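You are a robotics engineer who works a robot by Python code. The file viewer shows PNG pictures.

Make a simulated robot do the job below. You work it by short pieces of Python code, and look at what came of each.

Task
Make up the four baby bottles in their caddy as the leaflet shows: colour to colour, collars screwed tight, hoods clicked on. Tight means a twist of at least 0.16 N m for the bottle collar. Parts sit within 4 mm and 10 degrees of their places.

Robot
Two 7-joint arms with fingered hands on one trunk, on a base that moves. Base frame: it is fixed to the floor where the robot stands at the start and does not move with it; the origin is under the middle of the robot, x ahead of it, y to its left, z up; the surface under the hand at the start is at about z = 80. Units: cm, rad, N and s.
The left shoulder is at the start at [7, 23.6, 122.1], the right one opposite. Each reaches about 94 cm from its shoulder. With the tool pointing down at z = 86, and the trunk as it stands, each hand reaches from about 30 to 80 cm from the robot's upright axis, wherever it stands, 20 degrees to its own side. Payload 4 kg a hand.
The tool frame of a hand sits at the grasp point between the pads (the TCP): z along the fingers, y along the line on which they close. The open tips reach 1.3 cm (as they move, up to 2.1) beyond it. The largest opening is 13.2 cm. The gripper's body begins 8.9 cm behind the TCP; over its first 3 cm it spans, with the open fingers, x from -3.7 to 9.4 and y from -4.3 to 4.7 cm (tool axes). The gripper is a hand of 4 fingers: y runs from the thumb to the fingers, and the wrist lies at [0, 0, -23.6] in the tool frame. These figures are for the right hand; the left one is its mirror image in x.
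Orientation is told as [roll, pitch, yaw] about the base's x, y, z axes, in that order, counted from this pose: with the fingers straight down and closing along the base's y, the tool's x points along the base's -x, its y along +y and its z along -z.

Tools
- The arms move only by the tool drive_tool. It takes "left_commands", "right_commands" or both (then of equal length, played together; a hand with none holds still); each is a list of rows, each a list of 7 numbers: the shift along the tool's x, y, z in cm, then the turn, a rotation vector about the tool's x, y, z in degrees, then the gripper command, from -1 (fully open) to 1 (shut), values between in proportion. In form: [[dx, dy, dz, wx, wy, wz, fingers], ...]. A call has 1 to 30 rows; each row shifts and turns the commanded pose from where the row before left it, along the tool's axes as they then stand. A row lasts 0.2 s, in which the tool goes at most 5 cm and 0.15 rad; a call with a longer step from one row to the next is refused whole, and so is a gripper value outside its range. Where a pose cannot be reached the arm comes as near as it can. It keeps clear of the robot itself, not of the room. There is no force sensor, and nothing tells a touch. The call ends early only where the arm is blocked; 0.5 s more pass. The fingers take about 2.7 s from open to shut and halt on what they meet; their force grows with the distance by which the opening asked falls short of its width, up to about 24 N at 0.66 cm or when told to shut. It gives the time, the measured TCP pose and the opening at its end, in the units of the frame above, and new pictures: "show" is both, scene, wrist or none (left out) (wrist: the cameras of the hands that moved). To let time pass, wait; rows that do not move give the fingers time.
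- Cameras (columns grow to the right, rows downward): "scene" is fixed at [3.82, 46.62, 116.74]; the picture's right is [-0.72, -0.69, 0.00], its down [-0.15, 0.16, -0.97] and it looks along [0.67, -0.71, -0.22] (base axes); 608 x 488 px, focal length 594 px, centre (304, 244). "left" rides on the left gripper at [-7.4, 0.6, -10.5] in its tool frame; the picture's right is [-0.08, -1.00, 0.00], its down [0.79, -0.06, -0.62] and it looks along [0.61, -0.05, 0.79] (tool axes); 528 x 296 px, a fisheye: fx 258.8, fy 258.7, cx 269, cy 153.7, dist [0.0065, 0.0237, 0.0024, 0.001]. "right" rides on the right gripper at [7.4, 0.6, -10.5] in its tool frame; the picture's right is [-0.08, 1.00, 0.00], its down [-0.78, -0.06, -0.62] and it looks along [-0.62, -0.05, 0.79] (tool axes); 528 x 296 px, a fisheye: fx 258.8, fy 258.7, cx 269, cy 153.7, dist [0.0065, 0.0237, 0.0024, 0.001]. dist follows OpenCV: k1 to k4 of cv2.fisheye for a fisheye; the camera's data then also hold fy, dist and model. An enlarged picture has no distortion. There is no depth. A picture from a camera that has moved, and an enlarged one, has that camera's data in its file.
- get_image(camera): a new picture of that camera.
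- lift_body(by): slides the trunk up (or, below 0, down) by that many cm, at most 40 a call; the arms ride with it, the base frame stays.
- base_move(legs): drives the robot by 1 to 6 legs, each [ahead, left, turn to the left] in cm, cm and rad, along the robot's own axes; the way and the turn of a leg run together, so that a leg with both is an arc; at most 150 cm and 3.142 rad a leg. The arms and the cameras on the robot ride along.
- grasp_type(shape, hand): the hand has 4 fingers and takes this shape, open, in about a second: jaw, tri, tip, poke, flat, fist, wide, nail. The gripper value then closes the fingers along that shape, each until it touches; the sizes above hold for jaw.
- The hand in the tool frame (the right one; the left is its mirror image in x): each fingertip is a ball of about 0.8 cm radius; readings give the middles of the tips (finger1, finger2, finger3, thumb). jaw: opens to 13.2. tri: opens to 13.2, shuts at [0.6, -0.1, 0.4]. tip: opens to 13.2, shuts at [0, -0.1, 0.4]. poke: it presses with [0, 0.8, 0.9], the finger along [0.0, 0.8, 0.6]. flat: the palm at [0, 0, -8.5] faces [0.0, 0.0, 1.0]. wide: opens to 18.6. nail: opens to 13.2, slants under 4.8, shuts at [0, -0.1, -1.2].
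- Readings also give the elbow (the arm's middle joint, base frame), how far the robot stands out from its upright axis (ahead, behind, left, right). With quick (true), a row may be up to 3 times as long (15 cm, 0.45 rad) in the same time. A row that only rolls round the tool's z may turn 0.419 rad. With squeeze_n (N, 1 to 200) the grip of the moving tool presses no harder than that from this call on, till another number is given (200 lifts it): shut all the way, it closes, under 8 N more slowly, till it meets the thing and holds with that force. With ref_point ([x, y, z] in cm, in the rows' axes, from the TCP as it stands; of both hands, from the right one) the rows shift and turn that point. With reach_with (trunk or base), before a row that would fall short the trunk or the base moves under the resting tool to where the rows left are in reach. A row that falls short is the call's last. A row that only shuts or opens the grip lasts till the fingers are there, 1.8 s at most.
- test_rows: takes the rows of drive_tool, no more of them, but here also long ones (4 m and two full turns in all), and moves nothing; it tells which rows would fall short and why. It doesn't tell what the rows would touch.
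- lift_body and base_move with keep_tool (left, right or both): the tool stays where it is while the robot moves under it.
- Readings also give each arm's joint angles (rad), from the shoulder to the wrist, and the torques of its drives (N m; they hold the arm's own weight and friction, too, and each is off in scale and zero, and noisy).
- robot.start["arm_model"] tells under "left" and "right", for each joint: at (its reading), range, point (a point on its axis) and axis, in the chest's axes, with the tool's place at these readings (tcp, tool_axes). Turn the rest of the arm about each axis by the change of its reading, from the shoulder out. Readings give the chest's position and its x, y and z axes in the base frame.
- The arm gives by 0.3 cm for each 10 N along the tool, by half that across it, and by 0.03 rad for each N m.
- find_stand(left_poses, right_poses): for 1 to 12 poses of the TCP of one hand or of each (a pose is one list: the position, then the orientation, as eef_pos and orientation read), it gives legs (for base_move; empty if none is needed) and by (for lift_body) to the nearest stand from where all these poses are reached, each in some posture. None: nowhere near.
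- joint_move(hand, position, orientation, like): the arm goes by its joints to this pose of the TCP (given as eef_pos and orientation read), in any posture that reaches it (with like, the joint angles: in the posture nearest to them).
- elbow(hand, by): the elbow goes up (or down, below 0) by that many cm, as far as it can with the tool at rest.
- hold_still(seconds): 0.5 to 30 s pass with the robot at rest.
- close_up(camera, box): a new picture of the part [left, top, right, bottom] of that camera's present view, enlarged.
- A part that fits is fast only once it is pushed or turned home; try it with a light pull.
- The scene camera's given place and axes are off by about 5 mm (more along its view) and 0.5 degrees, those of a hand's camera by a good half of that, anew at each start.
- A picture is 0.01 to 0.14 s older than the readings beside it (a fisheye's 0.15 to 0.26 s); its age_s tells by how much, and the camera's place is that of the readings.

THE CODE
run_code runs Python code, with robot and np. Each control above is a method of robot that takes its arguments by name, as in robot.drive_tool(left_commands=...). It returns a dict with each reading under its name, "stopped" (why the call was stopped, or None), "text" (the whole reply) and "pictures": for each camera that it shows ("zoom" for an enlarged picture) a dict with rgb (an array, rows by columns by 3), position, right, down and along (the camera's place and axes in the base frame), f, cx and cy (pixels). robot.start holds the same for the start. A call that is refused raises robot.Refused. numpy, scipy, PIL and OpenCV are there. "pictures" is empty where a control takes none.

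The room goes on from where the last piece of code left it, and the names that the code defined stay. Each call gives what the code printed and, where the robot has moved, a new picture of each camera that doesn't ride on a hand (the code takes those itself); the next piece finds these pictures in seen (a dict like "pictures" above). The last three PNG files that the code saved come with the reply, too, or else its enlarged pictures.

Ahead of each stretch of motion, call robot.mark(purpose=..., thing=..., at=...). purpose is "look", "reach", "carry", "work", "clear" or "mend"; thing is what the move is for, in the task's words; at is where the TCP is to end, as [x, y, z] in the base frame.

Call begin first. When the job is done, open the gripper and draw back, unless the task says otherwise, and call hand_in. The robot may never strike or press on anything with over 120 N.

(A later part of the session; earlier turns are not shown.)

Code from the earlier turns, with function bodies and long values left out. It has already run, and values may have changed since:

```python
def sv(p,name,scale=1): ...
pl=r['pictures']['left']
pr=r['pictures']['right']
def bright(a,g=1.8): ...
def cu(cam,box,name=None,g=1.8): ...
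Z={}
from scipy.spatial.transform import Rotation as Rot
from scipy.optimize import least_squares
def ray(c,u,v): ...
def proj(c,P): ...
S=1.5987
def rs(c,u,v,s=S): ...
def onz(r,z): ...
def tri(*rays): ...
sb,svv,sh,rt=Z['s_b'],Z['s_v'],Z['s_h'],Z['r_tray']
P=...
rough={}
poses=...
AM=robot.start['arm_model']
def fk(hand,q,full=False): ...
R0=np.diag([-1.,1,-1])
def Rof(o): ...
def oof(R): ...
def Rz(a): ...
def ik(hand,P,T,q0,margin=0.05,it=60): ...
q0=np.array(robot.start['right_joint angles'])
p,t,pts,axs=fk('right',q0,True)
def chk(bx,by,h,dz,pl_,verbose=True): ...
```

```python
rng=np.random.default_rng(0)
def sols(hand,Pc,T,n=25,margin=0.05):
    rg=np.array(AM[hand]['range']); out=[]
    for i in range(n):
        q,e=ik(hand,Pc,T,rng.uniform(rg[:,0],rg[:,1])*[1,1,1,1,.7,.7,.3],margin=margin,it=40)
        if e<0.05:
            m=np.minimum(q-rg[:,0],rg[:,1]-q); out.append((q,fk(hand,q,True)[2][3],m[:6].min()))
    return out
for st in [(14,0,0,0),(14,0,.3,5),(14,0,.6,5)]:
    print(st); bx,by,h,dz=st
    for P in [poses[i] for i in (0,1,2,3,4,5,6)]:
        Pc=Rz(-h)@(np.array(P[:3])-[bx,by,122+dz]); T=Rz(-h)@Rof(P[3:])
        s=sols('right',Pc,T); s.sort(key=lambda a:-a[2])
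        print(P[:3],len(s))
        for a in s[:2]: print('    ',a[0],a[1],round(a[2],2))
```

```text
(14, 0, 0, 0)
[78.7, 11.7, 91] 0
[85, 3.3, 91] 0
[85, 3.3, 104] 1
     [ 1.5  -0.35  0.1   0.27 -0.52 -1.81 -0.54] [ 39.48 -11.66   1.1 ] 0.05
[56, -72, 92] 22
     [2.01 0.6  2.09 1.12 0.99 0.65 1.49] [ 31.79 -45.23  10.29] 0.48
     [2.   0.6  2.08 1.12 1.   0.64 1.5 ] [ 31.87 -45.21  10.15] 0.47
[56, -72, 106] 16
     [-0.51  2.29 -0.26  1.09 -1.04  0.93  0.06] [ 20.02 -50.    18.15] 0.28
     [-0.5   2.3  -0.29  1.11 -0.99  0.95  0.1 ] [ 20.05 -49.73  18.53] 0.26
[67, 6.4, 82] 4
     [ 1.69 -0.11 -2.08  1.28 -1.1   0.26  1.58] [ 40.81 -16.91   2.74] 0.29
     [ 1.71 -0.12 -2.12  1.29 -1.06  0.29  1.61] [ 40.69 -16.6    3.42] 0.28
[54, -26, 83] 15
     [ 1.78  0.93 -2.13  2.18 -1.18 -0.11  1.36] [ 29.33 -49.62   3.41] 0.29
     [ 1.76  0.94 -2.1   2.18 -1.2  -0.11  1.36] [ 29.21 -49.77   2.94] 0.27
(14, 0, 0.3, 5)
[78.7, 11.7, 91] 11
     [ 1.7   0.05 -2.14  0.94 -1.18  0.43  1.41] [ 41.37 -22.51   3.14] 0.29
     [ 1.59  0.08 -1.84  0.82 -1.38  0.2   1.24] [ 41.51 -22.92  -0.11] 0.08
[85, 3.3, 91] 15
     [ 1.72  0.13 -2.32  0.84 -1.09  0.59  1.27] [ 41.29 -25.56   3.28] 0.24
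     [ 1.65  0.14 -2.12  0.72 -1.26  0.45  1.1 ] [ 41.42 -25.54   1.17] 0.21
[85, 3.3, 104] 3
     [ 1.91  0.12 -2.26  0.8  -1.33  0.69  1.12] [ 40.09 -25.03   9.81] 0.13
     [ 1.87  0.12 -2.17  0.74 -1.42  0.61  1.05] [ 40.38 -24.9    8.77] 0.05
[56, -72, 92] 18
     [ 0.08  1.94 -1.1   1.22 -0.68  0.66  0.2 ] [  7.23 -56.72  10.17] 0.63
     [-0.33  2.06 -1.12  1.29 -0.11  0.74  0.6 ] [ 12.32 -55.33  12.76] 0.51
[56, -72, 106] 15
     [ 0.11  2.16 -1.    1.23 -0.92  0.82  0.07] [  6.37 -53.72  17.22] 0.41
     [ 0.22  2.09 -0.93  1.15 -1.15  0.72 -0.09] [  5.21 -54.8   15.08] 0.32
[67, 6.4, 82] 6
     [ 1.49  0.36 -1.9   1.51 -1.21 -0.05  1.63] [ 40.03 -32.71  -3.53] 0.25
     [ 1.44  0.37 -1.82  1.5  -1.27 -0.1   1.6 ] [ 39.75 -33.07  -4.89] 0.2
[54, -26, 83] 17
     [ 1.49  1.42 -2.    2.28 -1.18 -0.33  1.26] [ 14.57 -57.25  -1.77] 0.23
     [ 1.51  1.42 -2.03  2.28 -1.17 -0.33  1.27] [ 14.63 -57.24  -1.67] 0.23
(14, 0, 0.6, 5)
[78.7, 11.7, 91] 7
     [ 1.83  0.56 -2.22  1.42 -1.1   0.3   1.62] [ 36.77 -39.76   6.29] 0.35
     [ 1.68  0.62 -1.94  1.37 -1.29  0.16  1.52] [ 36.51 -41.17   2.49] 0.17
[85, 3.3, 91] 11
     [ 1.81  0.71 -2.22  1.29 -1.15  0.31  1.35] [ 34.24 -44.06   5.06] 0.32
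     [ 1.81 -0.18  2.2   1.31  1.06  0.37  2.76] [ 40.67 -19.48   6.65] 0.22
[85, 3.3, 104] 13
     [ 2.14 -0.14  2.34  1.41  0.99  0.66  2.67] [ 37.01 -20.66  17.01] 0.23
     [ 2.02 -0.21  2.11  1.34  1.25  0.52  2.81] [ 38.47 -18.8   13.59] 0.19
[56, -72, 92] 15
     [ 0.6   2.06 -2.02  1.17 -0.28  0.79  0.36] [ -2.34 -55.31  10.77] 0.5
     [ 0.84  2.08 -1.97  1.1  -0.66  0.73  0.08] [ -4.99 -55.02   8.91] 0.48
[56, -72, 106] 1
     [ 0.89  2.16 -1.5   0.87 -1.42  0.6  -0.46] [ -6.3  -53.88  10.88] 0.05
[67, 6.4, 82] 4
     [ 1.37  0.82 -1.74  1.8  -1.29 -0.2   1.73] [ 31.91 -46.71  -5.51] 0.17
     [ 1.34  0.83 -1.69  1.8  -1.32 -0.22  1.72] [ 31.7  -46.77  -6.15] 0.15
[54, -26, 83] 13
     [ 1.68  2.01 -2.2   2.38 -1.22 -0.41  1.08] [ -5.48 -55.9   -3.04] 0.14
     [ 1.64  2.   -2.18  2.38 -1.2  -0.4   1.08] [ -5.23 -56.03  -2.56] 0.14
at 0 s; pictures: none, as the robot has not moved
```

```python
from scipy.optimize import minimize
rg=np.array(AM['right']['range'])
def bestm(Pc,T,qs):
    def con(x):
        p,t=fk('right',x[:7]); return np.r_[(Pc-p)/30,Rot.from_matrix(T@t.T).as_rotvec()]
    r=minimize(lambda x:-x[7],np.r_[qs,0],jac=lambda x:np.r_[np.zeros(7),-1],method='SLSQP',constraints=[{'type':'eq','fun':con},{'type':'ineq','fun':lambda x:np.r_[x[:6]-rg[:6,0]-x[7],rg[:6,1]-x[:6]-x[7]]}],options={'maxiter':40,'ftol':1e-4})
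    return (r.x[7] if np.linalg.norm(con(r.x))<3e-3 else -1),r.x[:7]
keys=[([78.7,11.7,92],0),([85,3.3,92],0),([85,3.3,106],0),([56,-72,93],1),([56,-72,104],1),([67,6.4,82],0),([54,-26,83],2),([61,-47,100],2)]
seeds=[np.array([1.7,.3,-2.1,1.1,-1.1,.4,1.4]),np.array([1.5,1.8,-2.1,1.2,-1,.6,0]),np.array([1.5,1.4,-2,2,-1.1,-.3,1.2])]
for bx,by in [(14,-1),(13,-6)]:
  for h in (.3,.45,.6):
    for dz in (2,8,14):
        ms=[bestm(Rz(-h)@(np.array(P)-[bx,by,122+dz]),Rz(-h)@Rof([0,0,-.17]),seeds[s])[0] for P,s in keys]
        print(bx,by,h,dz,np.array(ms))
for uv in [(445,262),(548,265)]: print(onz(rs(pl,*uv,s=2),25))
for uv in [(470,95),(565,100),(385,165),(625,180)]: print('base',onz(rs(pl,*uv,s=2),15))
```

```text
14 -1 0.3 2 [0.33 0.29 0.14 0.58 0.41 0.43 0.17 0.4 ]
14 -1 0.3 8 [0.35 0.32 0.22 0.68 0.5  0.45 0.3  0.49]
14 -1 0.3 14 [0.36 0.33 0.27 0.79 0.59 0.47 0.44 0.58]
14 -1 0.45 2 [0.34 0.31 0.19 0.51 0.37 0.42 0.1  0.33]
14 -1 0.45 8 [0.38 0.35 0.25 0.6  0.44 0.45 0.23 0.42]
14 -1 0.45 14 [0.41 0.39 0.29 0.71 0.52 0.49 0.37 0.52]
14 -1 0.6 2 [0.33 0.29 0.16 0.41 0.31 0.4  0.06 0.21]
14 -1 0.6 8 [0.37 0.35 0.22 0.52 0.36 0.44 0.19 0.28]
14 -1 0.6 14 [0.41 0.41 0.28 0.4  0.42 0.5  0.33 0.35]
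13 -6 0.3 2 [ 0.17  0.01 -0.18  0.54  0.37  0.43  0.19  0.41]
13 -6 0.3 8 [ 0.12 -0.05 -0.06  0.64  0.46  0.44  0.31  0.47]
13 -6 0.3 14 [-0.08 -0.22  0.01  0.75  0.56  0.46  0.45  0.52]
13 -6 0.45 2 [0.32 0.29 0.14 0.45 0.31 0.42 0.11 0.35]
13 -6 0.45 8 [0.35 0.33 0.22 0.54 0.39 0.45 0.24 0.43]
13 -6 0.45 14 [0.37 0.35 0.27 0.65 0.47 0.48 0.39 0.48]
13 -6 0.6 2 [0.33 0.3  0.16 0.32 0.22 0.41 0.04 0.24]
13 -6 0.6 8 [0.37 0.35 0.23 0.61 0.28 0.45 0.17 0.32]
13 -6 0.6 14 [0.4  0.4  0.28 0.49 0.33 0.49 0.32 0.41]
[-8.18 11.77 25.  ]
[ -7.31 -11.23  25.  ]
base [27.25  7.76 15.  ]
base [ 27.48 -11.88  15.  ]
base [10.53 26.77 15.  ]
base [ 10.4  -27.13  15.  ]
at 0 s; pictures: none, as the robot has not moved
```

```python
Z['r0_teal']=cu('right',[150,115,280,200],'a.png',1.3)
Z['r0_leaf']=cu('right',[205,190,395,296],'b.png',1.3)
Z['s_leaf']=cu('scene',[150,140,370,290],'c.png')
Z['r0_blue']=cu('right',[55,110,135,190])
Z['r0_yh']=cu('right',[330,80,410,200])
Z['s_c1']=cu('scene',[385,240,490,320]); Z['s_c2']=cu('scene',[455,230,555,310])
Z['s_lf']=cu('scene',[265,100,395,200]); Z['s_rf']=cu('scene',[460,140,560,220])
Z['r0_th']=cu('right',[85,120,185,220]); Z['r0_fi']=cu('right',[370,60,470,160])
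```

```text
at 0 s; pictures: a.png, b.png, c.png
```

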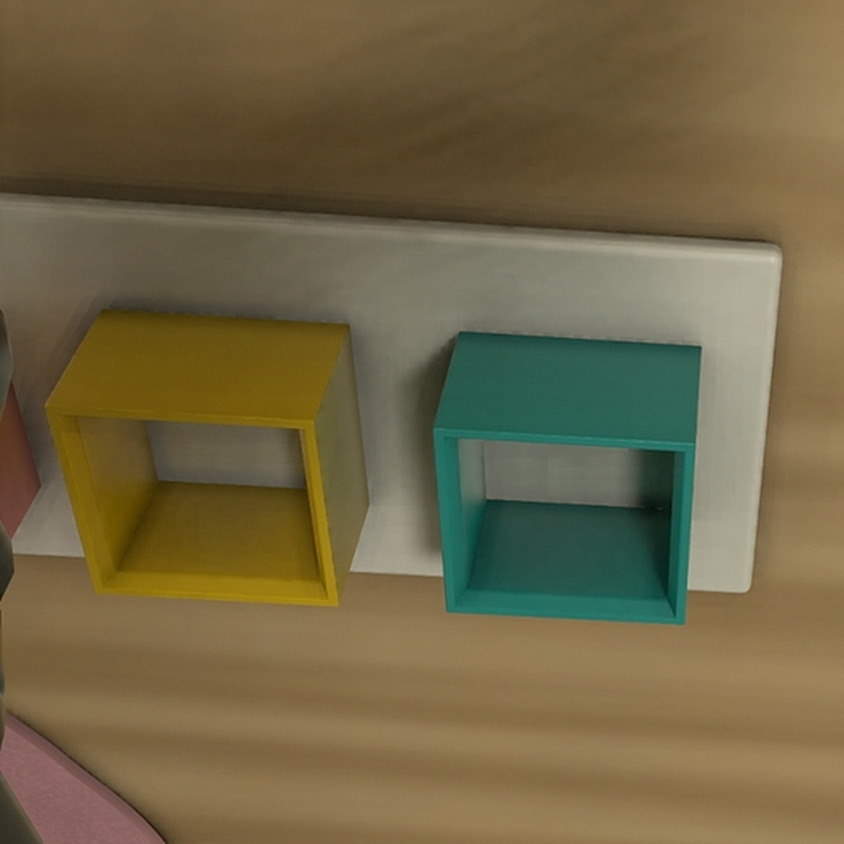

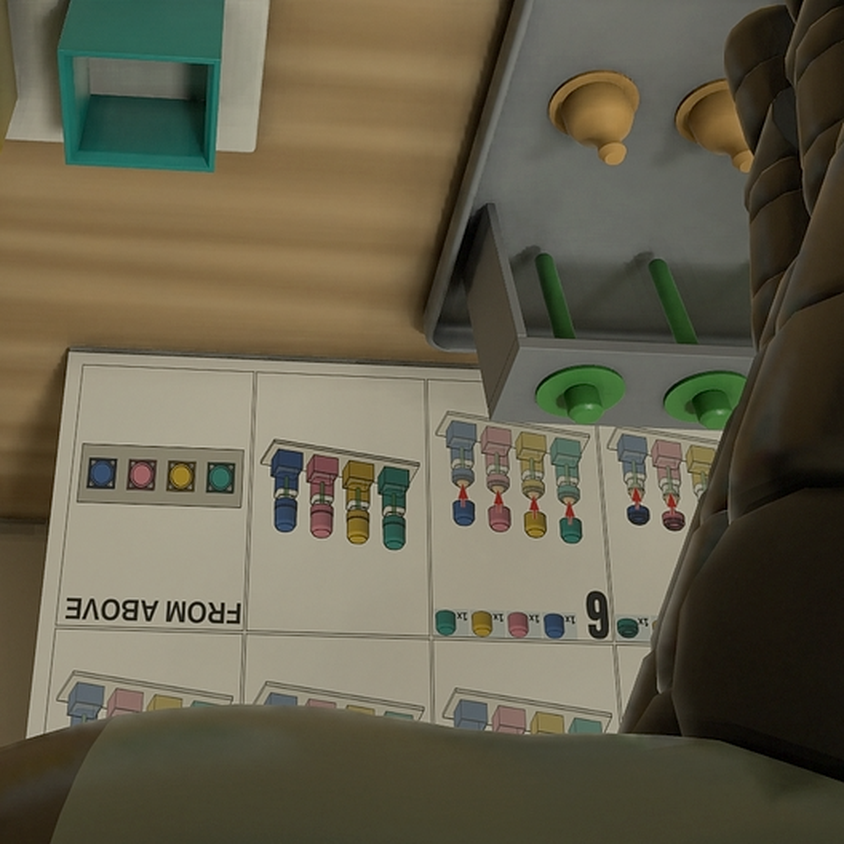

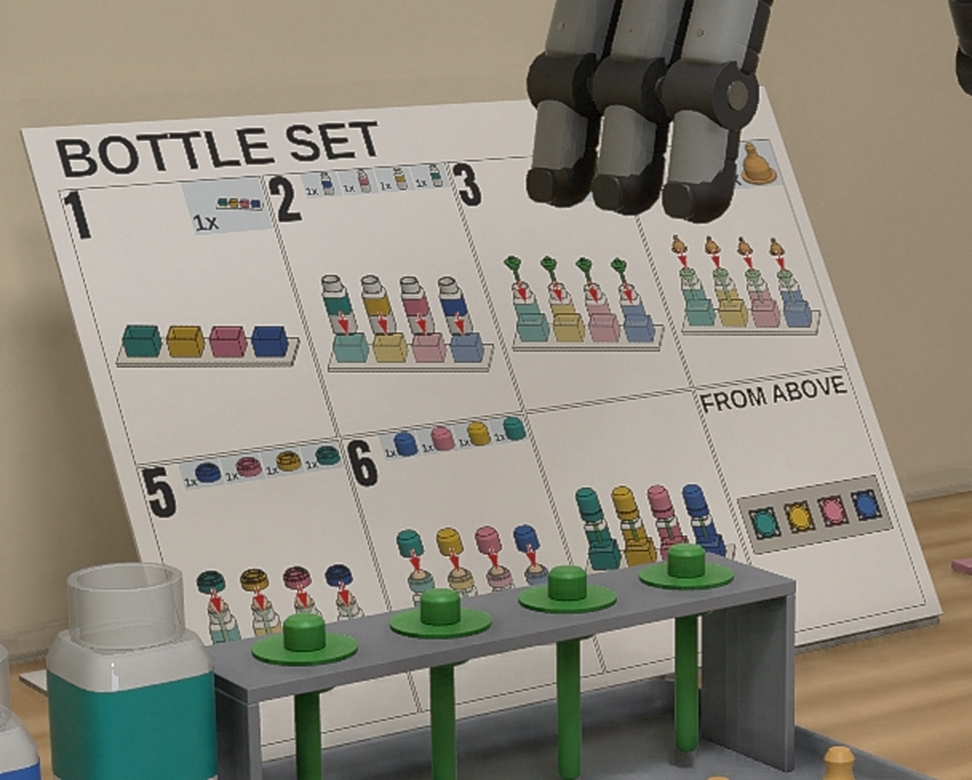

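```python
sl,rl=Z['s_leaf'],Z['r0_leaf']
print(tri(rs(sl,943,613),rs(rl,70,351)),tri(rs(sl,844,367),rs(rl,57,627)),tri(rs(sl,526,411),rs(rl,433,637)))
ST=dict(robot.start)
CMD={}; GRIP={'left':-1.,'right':-1.}; LOG=[]
def sync(hand,r=None):
    r=r or ST; CMD[hand]=(np.array(r[hand+'_eef_pos'],float),Rof(r[hand+'_orientation']))
sync('left');sync('right')
def upd(r):
    global ST
    ST=r; LOG.append((r['time'],CMD['right'],r['right_eef_pos'],r['right_orientation'],r['right_joint angles'],r['right_joint torques'],r['right_width'])); return r
def mkrows(hand,pts,start=None):
    P,R=start or CMD[hand]; rows=[]
    for Pn,Rn,g in pts:
        rows.append([*map(float,R.T@(Pn-P)),*map(float,np.degrees(Rot.from_matrix(R.T@Rn).as_rotvec())),float(np.clip(g,-1,1))]); P,R=np.array(Pn,float),Rn
    return rows
def plan(hand,wps,v=4.5,w=0.13,rad=4,ease=(True,True),start=None,n=None,g0=None):
    # wps: (P,R,g); rounded polyline with eased ends
    P0,R0_=start or CMD[hand]; Ps=[P0]+[np.array(a[0],float) for a in wps]; Rs=[R0_]+[a[1] for a in wps]; gs=[GRIP[hand] if g0 is None else g0]+[a[2] for a in wps]
    rv=[Rot.from_matrix(Rs[i].T@Rs[i+1]).as_rotvec() for i in range(len(wps))]
    L=np.array([max(np.linalg.norm(Ps[i+1]-Ps[i])/v,np.linalg.norm(rv[i])/w,1e-3) for i in range(len(wps))]); C=np.r_[0,np.cumsum(L)]
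    def lin(s):
        i=int(min(max(np.searchsorted(C,s,'right')-1,0),len(L)-1)); u=np.clip((s-C[i])/L[i],0,1)
        return Ps[i]+u*(Ps[i+1]-Ps[i]),Rs[i]@Rot.from_rotvec(u*rv[i]).as_matrix(),gs[i]+u*(gs[i+1]-gs[i])
    def at(s):
        p,R,g=lin(s)
        for i in range(1,len(L)):
            b=min(rad/v,L[i-1]/2,L[i]/2)
            if b>0 and abs(s-C[i])<b:
                u=(s-C[i]+b)/(2*b); p=(1-u)**2*lin(C[i]-b)[0]+2*u*(1-u)*Ps[i]+u*u*lin(C[i]+b)[0]
        return p,R,g
    ei=[.35,.7] if ease[0] else []; eo=[.7,.4,.2] if ease[1] else []
    k=int(np.ceil(C[-1]-sum(ei)-sum(eo)))
    if k<0: wts={1:[1],2:[.6,.4],3:[.6,1,.5]}[int(min(3,np.ceil(C[-1]*2+.5)))] if C[-1]<2.05 else ei+eo
    else: wts=ei+[1]*k+eo
    if n: wts=[1]*n
    ss=np.cumsum(wts)/np.sum(wts)*C[-1]
    return [at(s) for s in ss]
def run(hand,pts,show='none',quiet=False,**kw):
    for i in range(0,len(pts),30):
        ch=pts[i:i+30]
        r=robot.drive_tool(**{hand+'_commands':mkrows(hand,ch)},show=show,**kw)
        CMD[hand]=(np.array(ch[-1][0],float),ch[-1][1]); GRIP[hand]=ch[-1][2]; upd(r)
        if r['stopped']:
            print('STOPPED',r['stopped'],r['text']); break
    if not quiet: rep(hand)
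    return r
def rep(hand='right'):
    r=ST; P,R=CMD[hand]
    print('t %.1f'%r['time'],'pos',np.array(r[hand+'_eef_pos']),'d',np.array(r[hand+'_eef_pos'])-P,'drot deg',np.degrees(Rot.from_matrix(Rof(r[hand+'_orientation'])@R.T).as_rotvec()),'w',r[hand+'_width'],'\n   q',np.array(r[hand+'_joint angles']),'tau',np.array(r[hand+'_joint torques']))
def Ry(yaw): return Rof([0,0,yaw])
pts=plan('left',[([40,22,112],Ry(0),-1)])
print(robot.test_rows(left_commands=mkrows('left',pts))['text'])
```

```text
(array([ 82.65, -55.34,  82.31]), array([0.02, 0.02])) (array([ 89.45, -55.5 ,  93.91]), array([0.2, 0.2])) (array([ 92.96, -36.46,  93.7 ]), array([0.25, 0.25]))
every row is in reach
left fingertips at the last pose, as now bent (base frame): [[42.2, 29.4, 111.4], [39.9, 29.4, 111.4], [37.6, 29.4, 111.4], [39.9, 14.4, 111.5]]
at 0 s; pictures: scene
```

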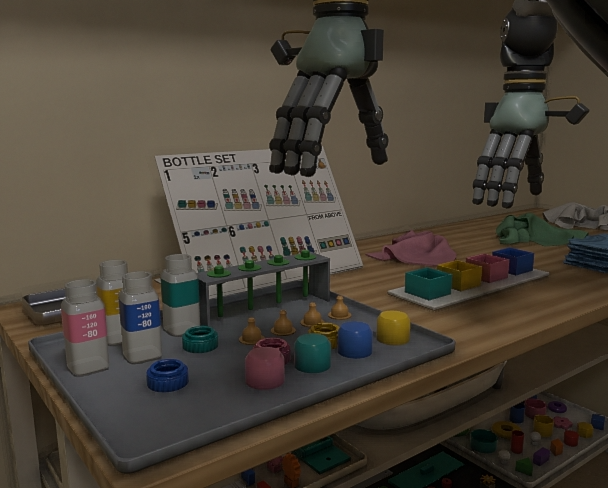

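```python
robot.mark(purpose='clear',thing='left hand out of the way of the baby bottles',at=[40,22,112])
run('left',pts)
robot.mark(purpose='reach',thing='baby bottles',at=[69,-23,115])
r=upd(robot.lift_body(by=12)); print(r['text'])
Z['r1']=robot.get_image(camera='right')['pictures']['right']; Z['r1_c']=cu('right',[100,100,300,220]); Z['r1_leaf']=cu('right',[205,170,395,296])
r=upd(robot.base_move(legs=[[12.9,-3.3,0.38]])); print(r['text'])
sync('left');sync('right')
Z['r2']=robot.get_image(camera='right')['pictures']['right']; sv(Z['r2'],'a.png',2)
for k in('r1','r2'):print(Z[k]['position'])
```

```text
t 3.0 pos [ 39.93  22.02 111.99] d [-0.07  0.02 -0.01] drot deg [ 0.06  0.06 -0.  ] w 13.18 
   q [ 2.63  0.76 -2.13  2.22 -1.33  0.71 -1.81] tau [11.16 -4.94  6.61 -5.36 -0.17  0.09  0.03]
time: 5.0
left_eef_pos: [40.12, 22.07, 123.99]
left_orientation: [0.001, 0.003, 0.0]
left_width: 13.18
left_shape: jaw
left_fingertips: [[-2.26, 7.43, 0.45], [-0.06, 7.48, 0.51], [2.29, 7.43, 0.54], [-0.05, -7.64, 0.37]]
left_joint angles: [2.628, 0.764, -2.129, 2.22, -1.332, 0.71, -1.813]
left_joint torques: [11.35, -5.18, 6.78, -5.52, -0.18, 0.12, -0.12]
left_elbow: [21.72, 45.83, 156.43]
right_eef_pos: [43.81, -41.13, 115.06]
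right_orientation: [0.001, 0.002, 0.0]
right_width: 13.2
right_shape: jaw
right_fingertips: [[2.35, 7.43, 0.48], [-0.01, 7.42, 0.49], [-2.37, 7.45, 0.54], [0.02, -7.55, 0.4]]
right_joint angles: [-0.288, 2.29, 0.202, 2.044, -1.08, 0.525, 0.791]
right_joint torques: [13.05, 10.95, 6.42, -3.85, 0.06, -0.17, 0.04]
right_elbow: [16.42, -49.05, 155.67]
trunk travel left (down, up): [-82.0, 12.0]
robot x, y, heading: [-0.21, -0.13, -0.002]
stands out: [50.1, 28.8, 53.5, 57.8]
chest position: [0.31, -0.06, 133.99]
chest axes: [[1.0, 0.0, -0.0029], [0.0, 1.0, 0.0006], [0.0029, -0.0006, 1.0]]
time: 7.1
left_eef_pos: [42.21, 34.69, 123.86]
left_orientation: [0.004, 0.006, 0.381]
left_width: 13.18
left_shape: jaw
left_fingertips: [[-2.26, 7.43, 0.45], [-0.06, 7.48, 0.51], [2.29, 7.43, 0.54], [-0.05, -7.64, 0.37]]
left_joint angles: [2.628, 0.764, -2.129, 2.22, -1.332, 0.71, -1.813]
left_joint torques: [11.7, -4.92, 6.56, -5.24, -0.32, 0.2, 0.03]
left_elbow: [16.48, 49.48, 156.48]
right_eef_pos: [69.24, -22.41, 115.16]
right_orientation: [0.001, 0.005, 0.38]
right_width: 13.2
right_shape: jaw
right_fingertips: [[2.35, 7.43, 0.48], [-0.01, 7.42, 0.49], [-2.37, 7.45, 0.54], [0.02, -7.55, 0.4]]
right_joint angles: [-0.29, 2.292, 0.204, 2.042, -1.08, 0.527, 0.791]
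right_joint torques: [13.25, 9.96, 5.79, -3.85, 0.07, -0.36, 0.12]
right_elbow: [47.01, -40.3, 155.61]
trunk travel left (down, up): [-81.9, 12.1]
robot x, y, heading: [13.3, -0.53, 0.38]
stands out: [50.3, 28.8, 53.5, 57.7]
chest position: [13.74, -0.67, 134.03]
chest axes: [[0.9283, 0.3718, -0.0042], [-0.3718, 0.9283, 0.0004], [0.004, 0.0012, 1.0]]
[ 36.39 -40.6  125.85]
[ 62.07 -24.74 125.62]
at 7 s; pictures: scene, a.png
```

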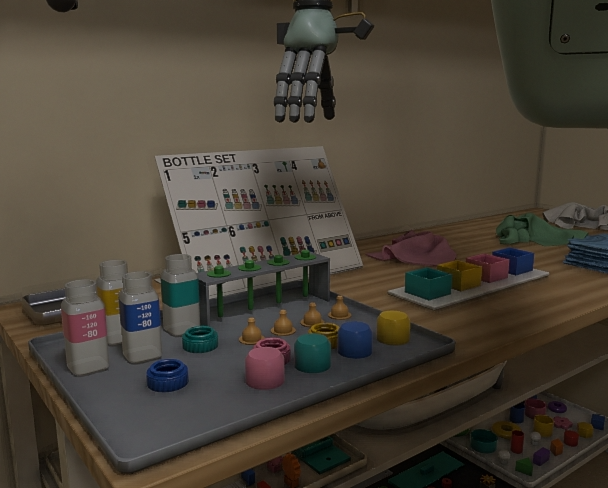

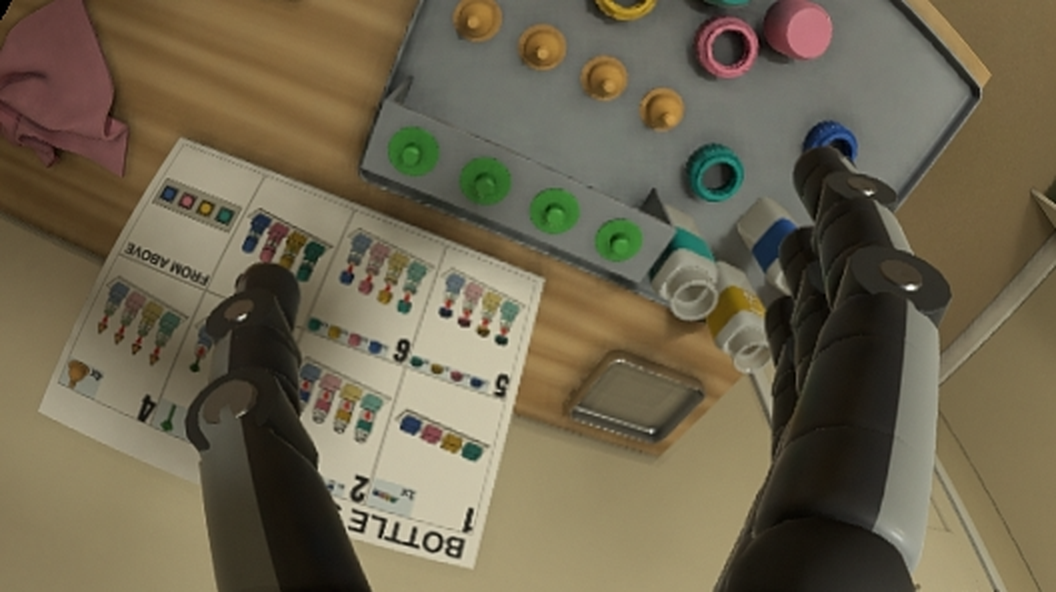

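```python
Z['r2_v']=cu('right',[180,0,345,145],'a.png',1.3)
Z['r2_b']=cu('right',[305,60,415,195],'b.png',1.3)
Z['r2_leaf']=cu('right',[10,60,285,292],'c.png',1.3)
Z['r2_c']=cu('right',[290,0,440,110])
Z['s_leaf2']=cu('scene',[150,140,370,290])
```

```text
at 7 s; pictures: a.png, b.png, c.png
```

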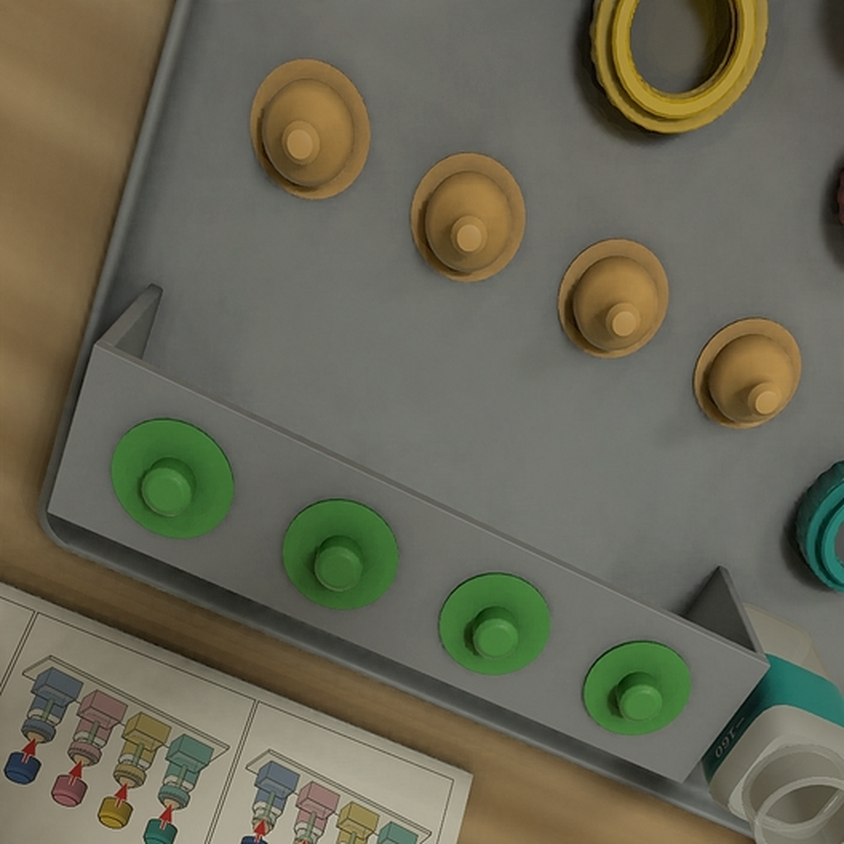

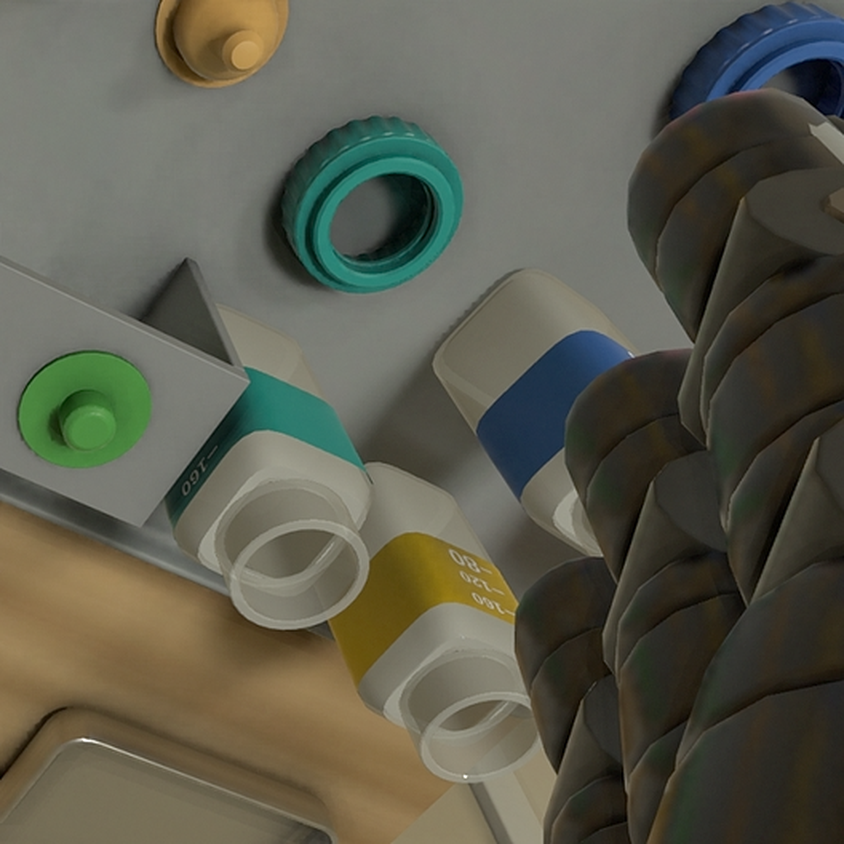

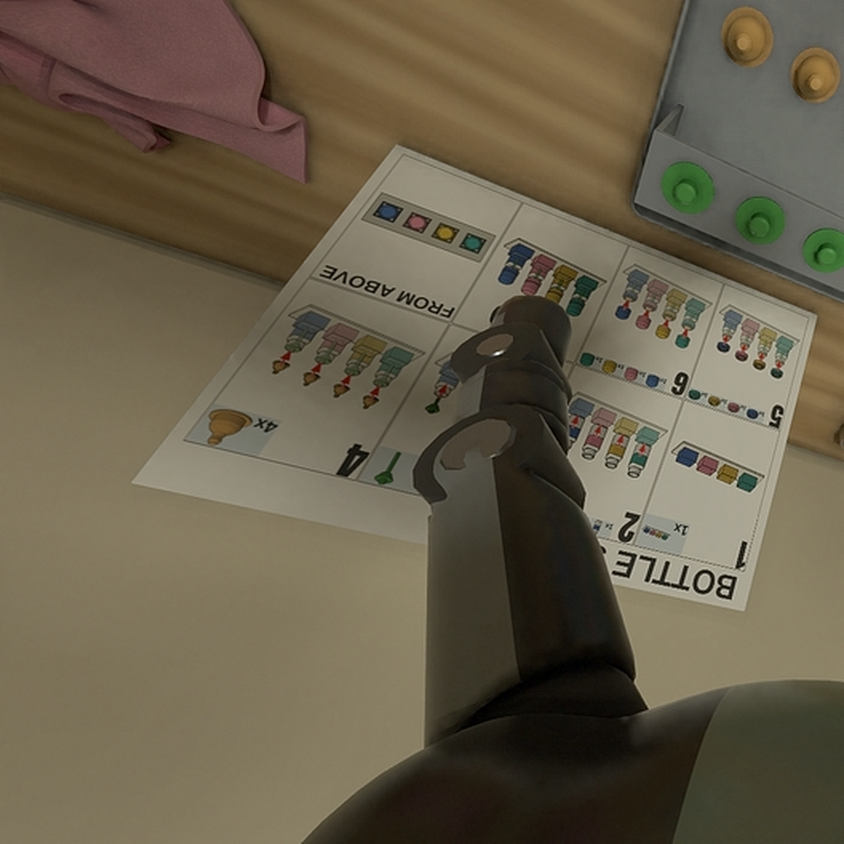

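```python
def camkey(c): return 'scene' if abs(c['position'][0]-3.82)<1e-6 and abs(c['position'][1]-46.62)<1e-6 else tuple(np.round(c['position'],3))
def adj(c,x):
    B=np.array([c['right'],c['down'],c['along']]).T; U,_,Vt=np.linalg.svd(B); B=U@Vt
    d=dict(c); d['position']=np.array(c['position'])+B@x[:3]; B2=B@Rot.from_rotvec(x[3:6]).as_matrix()
    d['right'],d['down'],d['along']=B2.T; return d
CAL={'scene':np.zeros(6),'right':np.zeros(6)}; PN={}
def cal(c):
    k=camkey(c)
    return adj(c,CAL['scene']) if k=='scene' else adj(c,CAL['right']+PN.get(k,0))
OBS=[]
def ob(pic,d,s=S):
    for n,uv in d.items(): OBS.append((pic,n,(np.array(uv)+.5)/s))
ob('s_caddy',{'tNL':(256,429),'tNR':(383,396),'tFL':(116,388),'tFR':(243,359),'yNL':(438,381),'yNR':(554,352),'yFL':(296,344),'yFR':(413,317),'bNL':(754,298),'bNR':(853,275),'bFL':(614,268),'bFR':(713,245),'tNLb':(253,546),'tNRb':(378,511),'yNLb':(433,494),'yNRb':(549,461),'bNLb':(750,403),'bNRb':(846,377)})
ob('r_caddy',{'bNL':(216,374),'bNR':(79,368),'bFL':(261,466),'bFR':(139,461),'bNLb':(260,329),'bNRb':(137,322)})
ob('r0_teal',{'tNL':(695,445),'tNR':(434,429),'tFL':(685,624),'tFR':(446,611),'yNL':(315,420),'yNR':(47,405),'yFL':(338,606),'yFR':(96,592),'tNLb':(701,347),'tNRb':(460,332),'yNLb':(349,324),'yNRb':(103,309)})
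ob('s_b',{'Bp':(182,216),'Bb':(497,169),'By':(365,101),'Bt':(727,67),'Cb':(666,671),'Ct':(850,478)})
ob('r_tray',{'Bp':(723,663),'Bb':(631,654),'By':(545,711),'Cb':(621,445),'Hy':(197,343),'Hp':(578,366)})
ob('s_h',{'Hy':(833,220),'Hp':(156,420)})
ob('s_v',{'T1':(321,450),'T2':(502,405),'T3':(671,363),'T4':(828,324),'V1':(136,156),'V2':(312,122),'V3':(476,92),'V4':(631,63),'rkNR':(772,105),'rkNL':(63,247),'rkNRb':(769,351)})
ob('r0_leaf',{'T4':(613,153),'V4':(585,412),'rkNR':(519,337),'rkNRb':(486,204),'L1':(70,351),'L2':(57,627),'L3':(433,637),'L4':(248,632)})
ob('s_leaf',{'L1':(943,613),'L2':(844,367),'L3':(526,411),'L4':(693,388),'L5':(21,129),'L6':(341,437)})
ob('r2_leaf',{'L1':(398,145),'L2':(308,281),'L4':(450,324),'L5':(745,610),'L6':(682,401)})
ob('r2_v',{'T4':(299,144),'T3':(468,237),'T2':(623,322),'T1':(765,402),'V4':(166,490),'V3':(338,567),'V2':(495,638),'V1':(640,703),'rkNR':(95,343),'rkNL':(768,662),'rkNRb':(152,285)})
ob('r2_b',{'Bt':(299,574),'By':(479,737),'Ct':(379,223)})
LEVEL=[['T1','T2','T3','T4'],['V1','V2','V3','V4'],['Bp','Bb','By','Bt'],['Hy','Hp','Ht','Hb'],['Cb','Ct','Cp','Cy'],['rkNR','rkNL'],[a+b for a in 'typb' for b in('NL','NR','FL','FR')],[a+b+'b' for a in 'typb' for b in('NL','NR')]]
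def BA(extra=None):
    global PT
    names=sorted({o[1] for o in OBS}); names=[n for n in names if sum(o[1]==n for o in OBS)>1]
    keys=sorted({camkey(Z[o[0]]) for o in OBS}-{'scene'})
    X0=[tri(*[ray(cal(Z[o[0]]),*o[2]) for o in OBS if o[1]==n])[0] for n in names]
    x0=np.r_[CAL['scene'],CAL['right'],np.zeros(6*len(keys)),np.ravel(X0)]; o0=12+6*len(keys)
    pics=sorted({o[0] for o in OBS}); byp={p:[(names.index(o[1]),o[2]) for o in OBS if o[0]==p and o[1] in names] for p in pics}
    def res(x,det=False):
        X=x[o0:].reshape(-1,3); out=[];D=[]
        for p in pics:
            if not byp[p]: continue
            k=camkey(Z[p]); c=adj(Z[p],x[:6] if k=='scene' else x[6:12]+x[12+6*keys.index(k):18+6*keys.index(k)])
            e=proj(c,X[[i for i,_ in byp[p]]])-np.array([u for _,u in byp[p]]); out.append(e.ravel()/0.8); D+=[(p,names[i],ee) for (i,_),ee in zip(byp[p],e)]
        out+=[x[:3]/[.5,.5,.8],x[3:6]/.009,x[6:9]/.3,x[9:12]/.005,(x[12:o0].reshape(-1,6)/[.08,.08,.08,.0012,.0012,.0012]).ravel()]
        for g in LEVEL:
            zz=np.array([X[names.index(n),2] for n in g if n in names]); out.append((zz-zz.mean())/.02)
        if extra: out.append(extra(x,dict(zip(names,X))))
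        return D if det else np.concatenate(out)
    s=least_squares(res,x0,loss='soft_l1',f_scale=2); x=s.x; cov=np.linalg.inv(s.jac.T@s.jac); sd=np.sqrt(np.diag(cov))
    CAL['scene']=x[:6];CAL['right']=x[6:12]
    for i,k in enumerate(keys): PN[k]=x[12+6*i:18+6*i]
    PT=dict(zip(names,x[o0:].reshape(-1,3))); SD=dict(zip(names,sd[o0:].reshape(-1,3)))
    print('scene',x[:3],np.degrees(x[3:6]),'sd',sd[:3],np.degrees(sd[3:6]));print('right',x[6:9],np.degrees(x[9:12]),'sd',sd[6:9],np.degrees(sd[9:12]))
    D=res(x,True); print('rms',np.sqrt(np.mean([d[2]**2 for d in D])),[(d[0],d[1],d[2].round(1)) for d in D if abs(d[2]).max()>1.6])
    return SD
SD=BA()
for n in PT: print(n,PT[n],SD[n])
```

```text
scene [-0.11  0.28  0.04] [-0.27 -0.55  0.03] sd [0.29 0.31 0.35] [0.13 0.21 0.11]
right [ 0.21  0.05 -0.08] [ 0.04 -0.1   0.24] sd [0.31 0.27 0.27] [0.16 0.16 0.17]
rms 0.5358206290428713 [('r0_leaf', 'rkNR', array([0.2, 3.8])), ('r_tray', 'Cb', array([0.4, 1.6]))]
Bb [77.47  5.07 92.86] [0.34 0.31 0.32]
Bp [79.42 12.5  92.86] [0.35 0.31 0.32]
Bt [81.85 -4.85 92.87] [0.35 0.32 0.32]
By [86.13  4.01 92.86] [0.37 0.33 0.32]
Cb [67.47  7.21 82.94] [0.31 0.29 0.34]
Ct [74.39 -3.17 82.95] [0.33 0.3  0.34]
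Hp [58.69 -2.16 84.39] [0.28 0.27 0.32]
Hy [ 55.01 -25.9   84.39] [0.29 0.31 0.32]
L1 [ 84.85 -55.92  80.79] [0.44 0.45 0.37]
L2 [ 92.04 -56.25  92.72] [0.47 0.46 0.34]
L3 [ 94.78 -36.31  92.8 ] [0.44 0.4  0.34]
L4 [ 93.28 -46.18  92.8 ] [0.45 0.43 0.34]
L5 [106.14 -16.8  106.7 ] [0.49 0.39 0.33]
L6 [ 96.64 -26.55  92.74] [0.45 0.4  0.35]
T1 [ 70.64 -10.14  84.03] [0.32 0.3  0.33]
T2 [ 69.66 -16.05  84.03] [0.32 0.31 0.33]
T3 [ 68.71 -21.99  84.03] [0.32 0.32 0.33]
T4 [ 67.75 -27.92  84.03] [0.32 0.33 0.33]
V1 [ 80.45 -11.74  90.17] [0.35 0.32 0.32]
V2 [ 79.51 -17.66  90.18] [0.35 0.33 0.32]
V3 [ 78.54 -23.56  90.18] [0.35 0.34 0.32]
V4 [ 77.59 -29.52  90.18] [0.35 0.35 0.32]
bFL [ 61.92 -71.92  85.1 ] [0.4  0.5  0.33]
bFR [ 60.96 -78.16  85.1 ] [0.42 0.54 0.33]
bNL [ 55.86 -70.83  85.11] [0.38 0.49 0.33]
bNLb [ 55.76 -70.95  81.18] [0.39 0.49 0.34]
bNR [ 54.9  -77.14  85.1 ] [0.4  0.53 0.33]
bNRb [ 54.8  -77.07  81.17] [0.4  0.53 0.34]
rkNL [78.17 -7.37 88.82] [0.34 0.31 0.33]
rkNR [ 74.13 -32.46  88.82] [0.35 0.35 0.33]
rkNRb [ 74.2  -32.44  80.58] [0.35 0.35 0.35]
tFL [ 66.17 -45.12  85.1 ] [0.35 0.38 0.33]
tFR [ 65.18 -51.31  85.09] [0.36 0.4  0.33]
tNL [ 60.11 -44.16  85.1 ] [0.33 0.36 0.33]
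tNLb [ 60.04 -44.16  81.18] [0.33 0.37 0.34]
tNR [ 59.11 -50.29  85.1 ] [0.34 0.39 0.33]
tNRb [ 59.07 -50.29  81.17] [0.34 0.39 0.34]
yFL [ 64.78 -54.08  85.1 ] [0.36 0.41 0.33]
yFR [ 63.75 -60.21  85.1 ] [0.38 0.44 0.33]
yNL [ 58.63 -53.04  85.1 ] [0.34 0.4  0.33]
yNLb [ 58.6  -53.08  81.18] [0.35 0.4  0.34]
yNR [ 57.66 -59.2   85.1 ] [0.36 0.43 0.33]
yNRb [ 57.62 -59.21  81.18] [0.36 0.43 0.34]
at 7 s; pictures: none, as the robot has not moved
```

```python
YAW=np.radians(-9.2); E1=np.array([np.sin(YAW),-np.cos(YAW),0]); E2=np.array([np.cos(YAW),np.sin(YAW),0]); UP=np.array([0,0,1.])
def G(w): return 1-2*w/13.2
pts=plan('right',[([77.47,5.07,101],Ry(YAW),G(6.4))])
print(len(pts)); print(robot.test_rows(right_commands=mkrows('right',pts))['text'])
pts2=plan('right',[([77.47,5.07,101],Ry(YAW),G(6.4)),([77.47,5.07,91.5],Ry(YAW),G(6.4)),([86,4,91.5],Ry(YAW),G(6.4))])
print(robot.test_rows(right_commands=mkrows('right',pts2))['text'])
```

```text
10
right hand would fall short: row 7, 8, 9, 10 (row 7: joint 1, 2 at its end (1 is at the shoulder); short by 1.6 cm and 0.017 rad; another posture of the arm reaches the last pose; with reach_with the robot looks for a place from which the rows are in reach)
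right fingertips at the last pose, as now bent (base frame): [[76.0, 12.5, 100.7], [78.3, 12.2, 100.7], [80.5, 11.8, 100.7], [75.9, -2.5, 100.7]]
right hand would fall short: row 7, 8, 9, 10, 11, 12, 13 (row 7: joint 1, 2 at its end (1 is at the shoulder); short by 2.0 cm and 0.035 rad; another posture of the arm reaches the last pose; with reach_with the robot looks for a place from which the rows are in reach)
right fingertips at the last pose, as now bent (base frame): [[84.6, 11.5, 91.2], [86.8, 11.1, 91.2], [89.1, 10.8, 91.2], [84.5, -3.6, 91.3]]
at 7 s; pictures: scene
```

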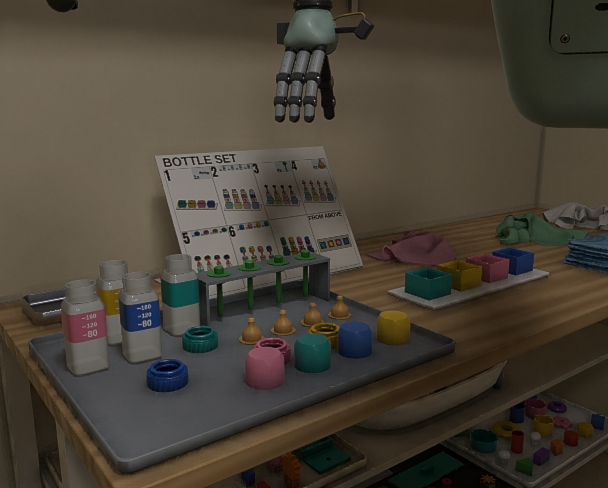

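```python
def chest(): return np.array(ST['chest position']),np.array(ST['chest axes']).T
Cp,Cr=chest(); print(Cr)
qn=np.array(ST['right_joint angles'])
print(Cp+Cr@fk('right',qn)[0], Cp+Cr.T@fk('right',qn)[0], ST['right_eef_pos'])
def tochest(P,R):
    Cp,Cr=chest(); return Cr.T@(np.array(P)-Cp),Cr.T@R
for tgt in ([77.47,5.07,104],):
    m,qt=bestm(*tochest(tgt,Ry(YAW)),seeds[0]); print(m,qt)
    for u in np.linspace(0,1,11):
        p,t,ptsj,_=fk('right',qn+u*(qt-qn),True); print(round(u,1),Cp+Cr@p,(Cr@t)[:,2],'elbow',Cp+Cr@ptsj[3])
for tgt,s in (([58.4,-74.5,93],1),([62.6,-47.7,95],2),([86,4,92],0),([55,-26,83],2)):
    print(tgt,bestm(*tochest(tgt,Ry(YAW)),seeds[s]))
```

```text
[[ 0.93 -0.37  0.  ]
 [ 0.37  0.93  0.  ]
 [-0.    0.    1.  ]]
[ 68.93 -22.53 115.38] [ 38.73 -54.63 115.7 ] [69.24, -22.41, 115.16]
0.34229051320622417 [ 1.95  0.37 -2.22  1.39 -1.12  0.43  1.54]
0.0 [ 68.93 -22.53 115.38] [-0. -0. -1.] elbow [ 47.08 -40.08 155.66]
0.1 [ 69.84 -27.63 114.1 ] [ 0.02  0.16 -0.99] elbow [ 43.74 -46.14 151.3 ]
0.2 [ 69.76 -29.23 110.38] [ 0.02  0.33 -0.95] elbow [ 42.09 -50.06 145.13]
0.3 [ 69.52 -26.81 105.64] [-0.01  0.48 -0.88] elbow [ 42.59 -51.52 138.36]
0.4 [ 69.3  -20.97 101.42] [-0.08  0.59 -0.8 ] elbow [ 45.17 -50.49 132.28]
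0.5 [ 68.84 -13.2   98.63] [-0.18  0.64 -0.74] elbow [ 49.32 -47.25 128.05]
0.6 [68.04 -5.35 97.31] [-0.28  0.63 -0.73] elbow [ 54.16 -42.29 126.42]
0.7 [67.44  0.99 97.01] [-0.35  0.53 -0.77] elbow [ 58.69 -36.25 127.68]
0.8 [68.16  4.85 97.44] [-0.34  0.38 -0.86] elbow [ 61.92 -29.77 131.58]
0.9 [71.4   6.06 99.24] [-0.23  0.2  -0.95] elbow [ 63.1  -23.44 137.49]
1.0 [ 77.47   5.07 104.  ] [ 0. -0. -1.] elbow [ 61.8  -17.67 144.47]
[58.4, -74.5, 93] (np.float64(0.8212064575749488), array([ 0.16,  1.74, -1.25,  0.93, -0.64,  0.72,  0.14]))
[62.6, -47.7, 95] (np.float64(0.6315468305494804), array([ 0.22,  1.93, -0.92,  1.84, -0.83,  0.18,  0.67]))
[86, 4, 92] (np.float64(0.3473027630879135), array([ 1.56,  0.18, -2.22,  0.68, -1.12,  0.48,  1.16]))
[55, -26, 83] (np.float64(0.38964934448085814), array([ 0.37,  1.41, -1.02,  2.12, -1.08, -0.45,  1.09]))
at 7 s; pictures: none, as the robot has not moved
```

```python
tgt=[76.5,5.2,108]
m,qt=bestm(*tochest(tgt,Ry(YAW)),seeds[0]); print(m,qt)
robot.mark(purpose='reach',thing='blue bottle',at=tgt)
r=upd(robot.joint_move(hand='right',position=tgt,orientation=[0,0,float(YAW)],like=[float(a) for a in qt])); print(r['stopped'])
CMD['right']=(np.array(tgt,float),Ry(YAW)); rep(); print(r['chest position'],r['right_elbow'])
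Z['r3']=robot.get_image(camera='right')['pictures']['right']; sv(Z['r3'],'a.png',2)
```

```text
0.32691222034348966 [ 2.04  0.37 -2.24  1.45 -1.14  0.49  1.58]
None
t 13.2 pos [ 76.47   5.2  108.06] d [-0.03  0.    0.06] drot deg [-0.15  0.14  0.15] w 13.2 
   q [ 2.02  0.38 -2.19  1.44 -1.19  0.47  1.56] tau [23.37 -0.87  6.72 -3.2   0.3  -0.36  0.11]
[13.47, -0.56, 134.15] [60.69, -18.35, 147.08]
at 13 s; pictures: scene, a.png
```

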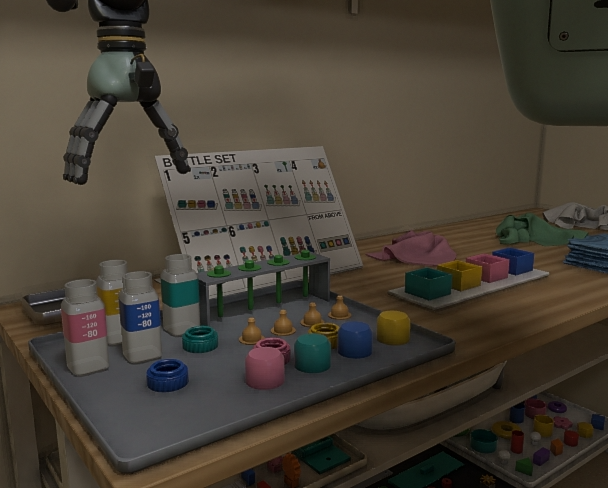

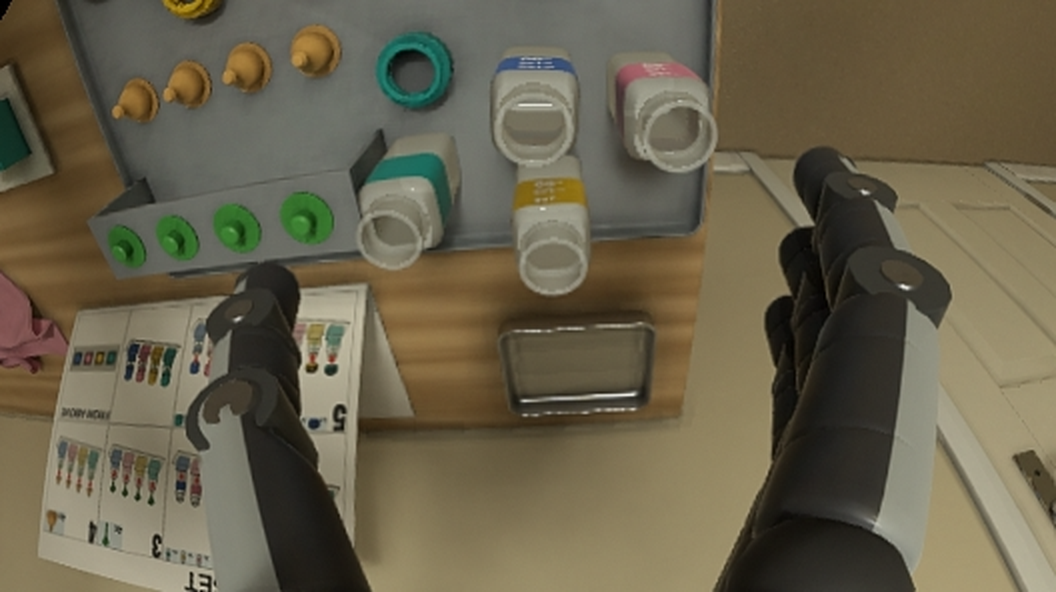

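```python
Z['r3_b1']=cu('right',[238,5,368,105],'a.png',1.3)
Z['r3_b2']=cu('right',[170,10,305,152],'b.png',1.3)
Z['r3_v']=cu('right',[38,0,198,145],'c.png',1.3)
Z['r3_leaf']=cu('right',[15,135,200,296])
Z['s3_f']=cu('scene',[55,90,205,200])
```

```text
at 13 s; pictures: a.png, b.png, c.png
```

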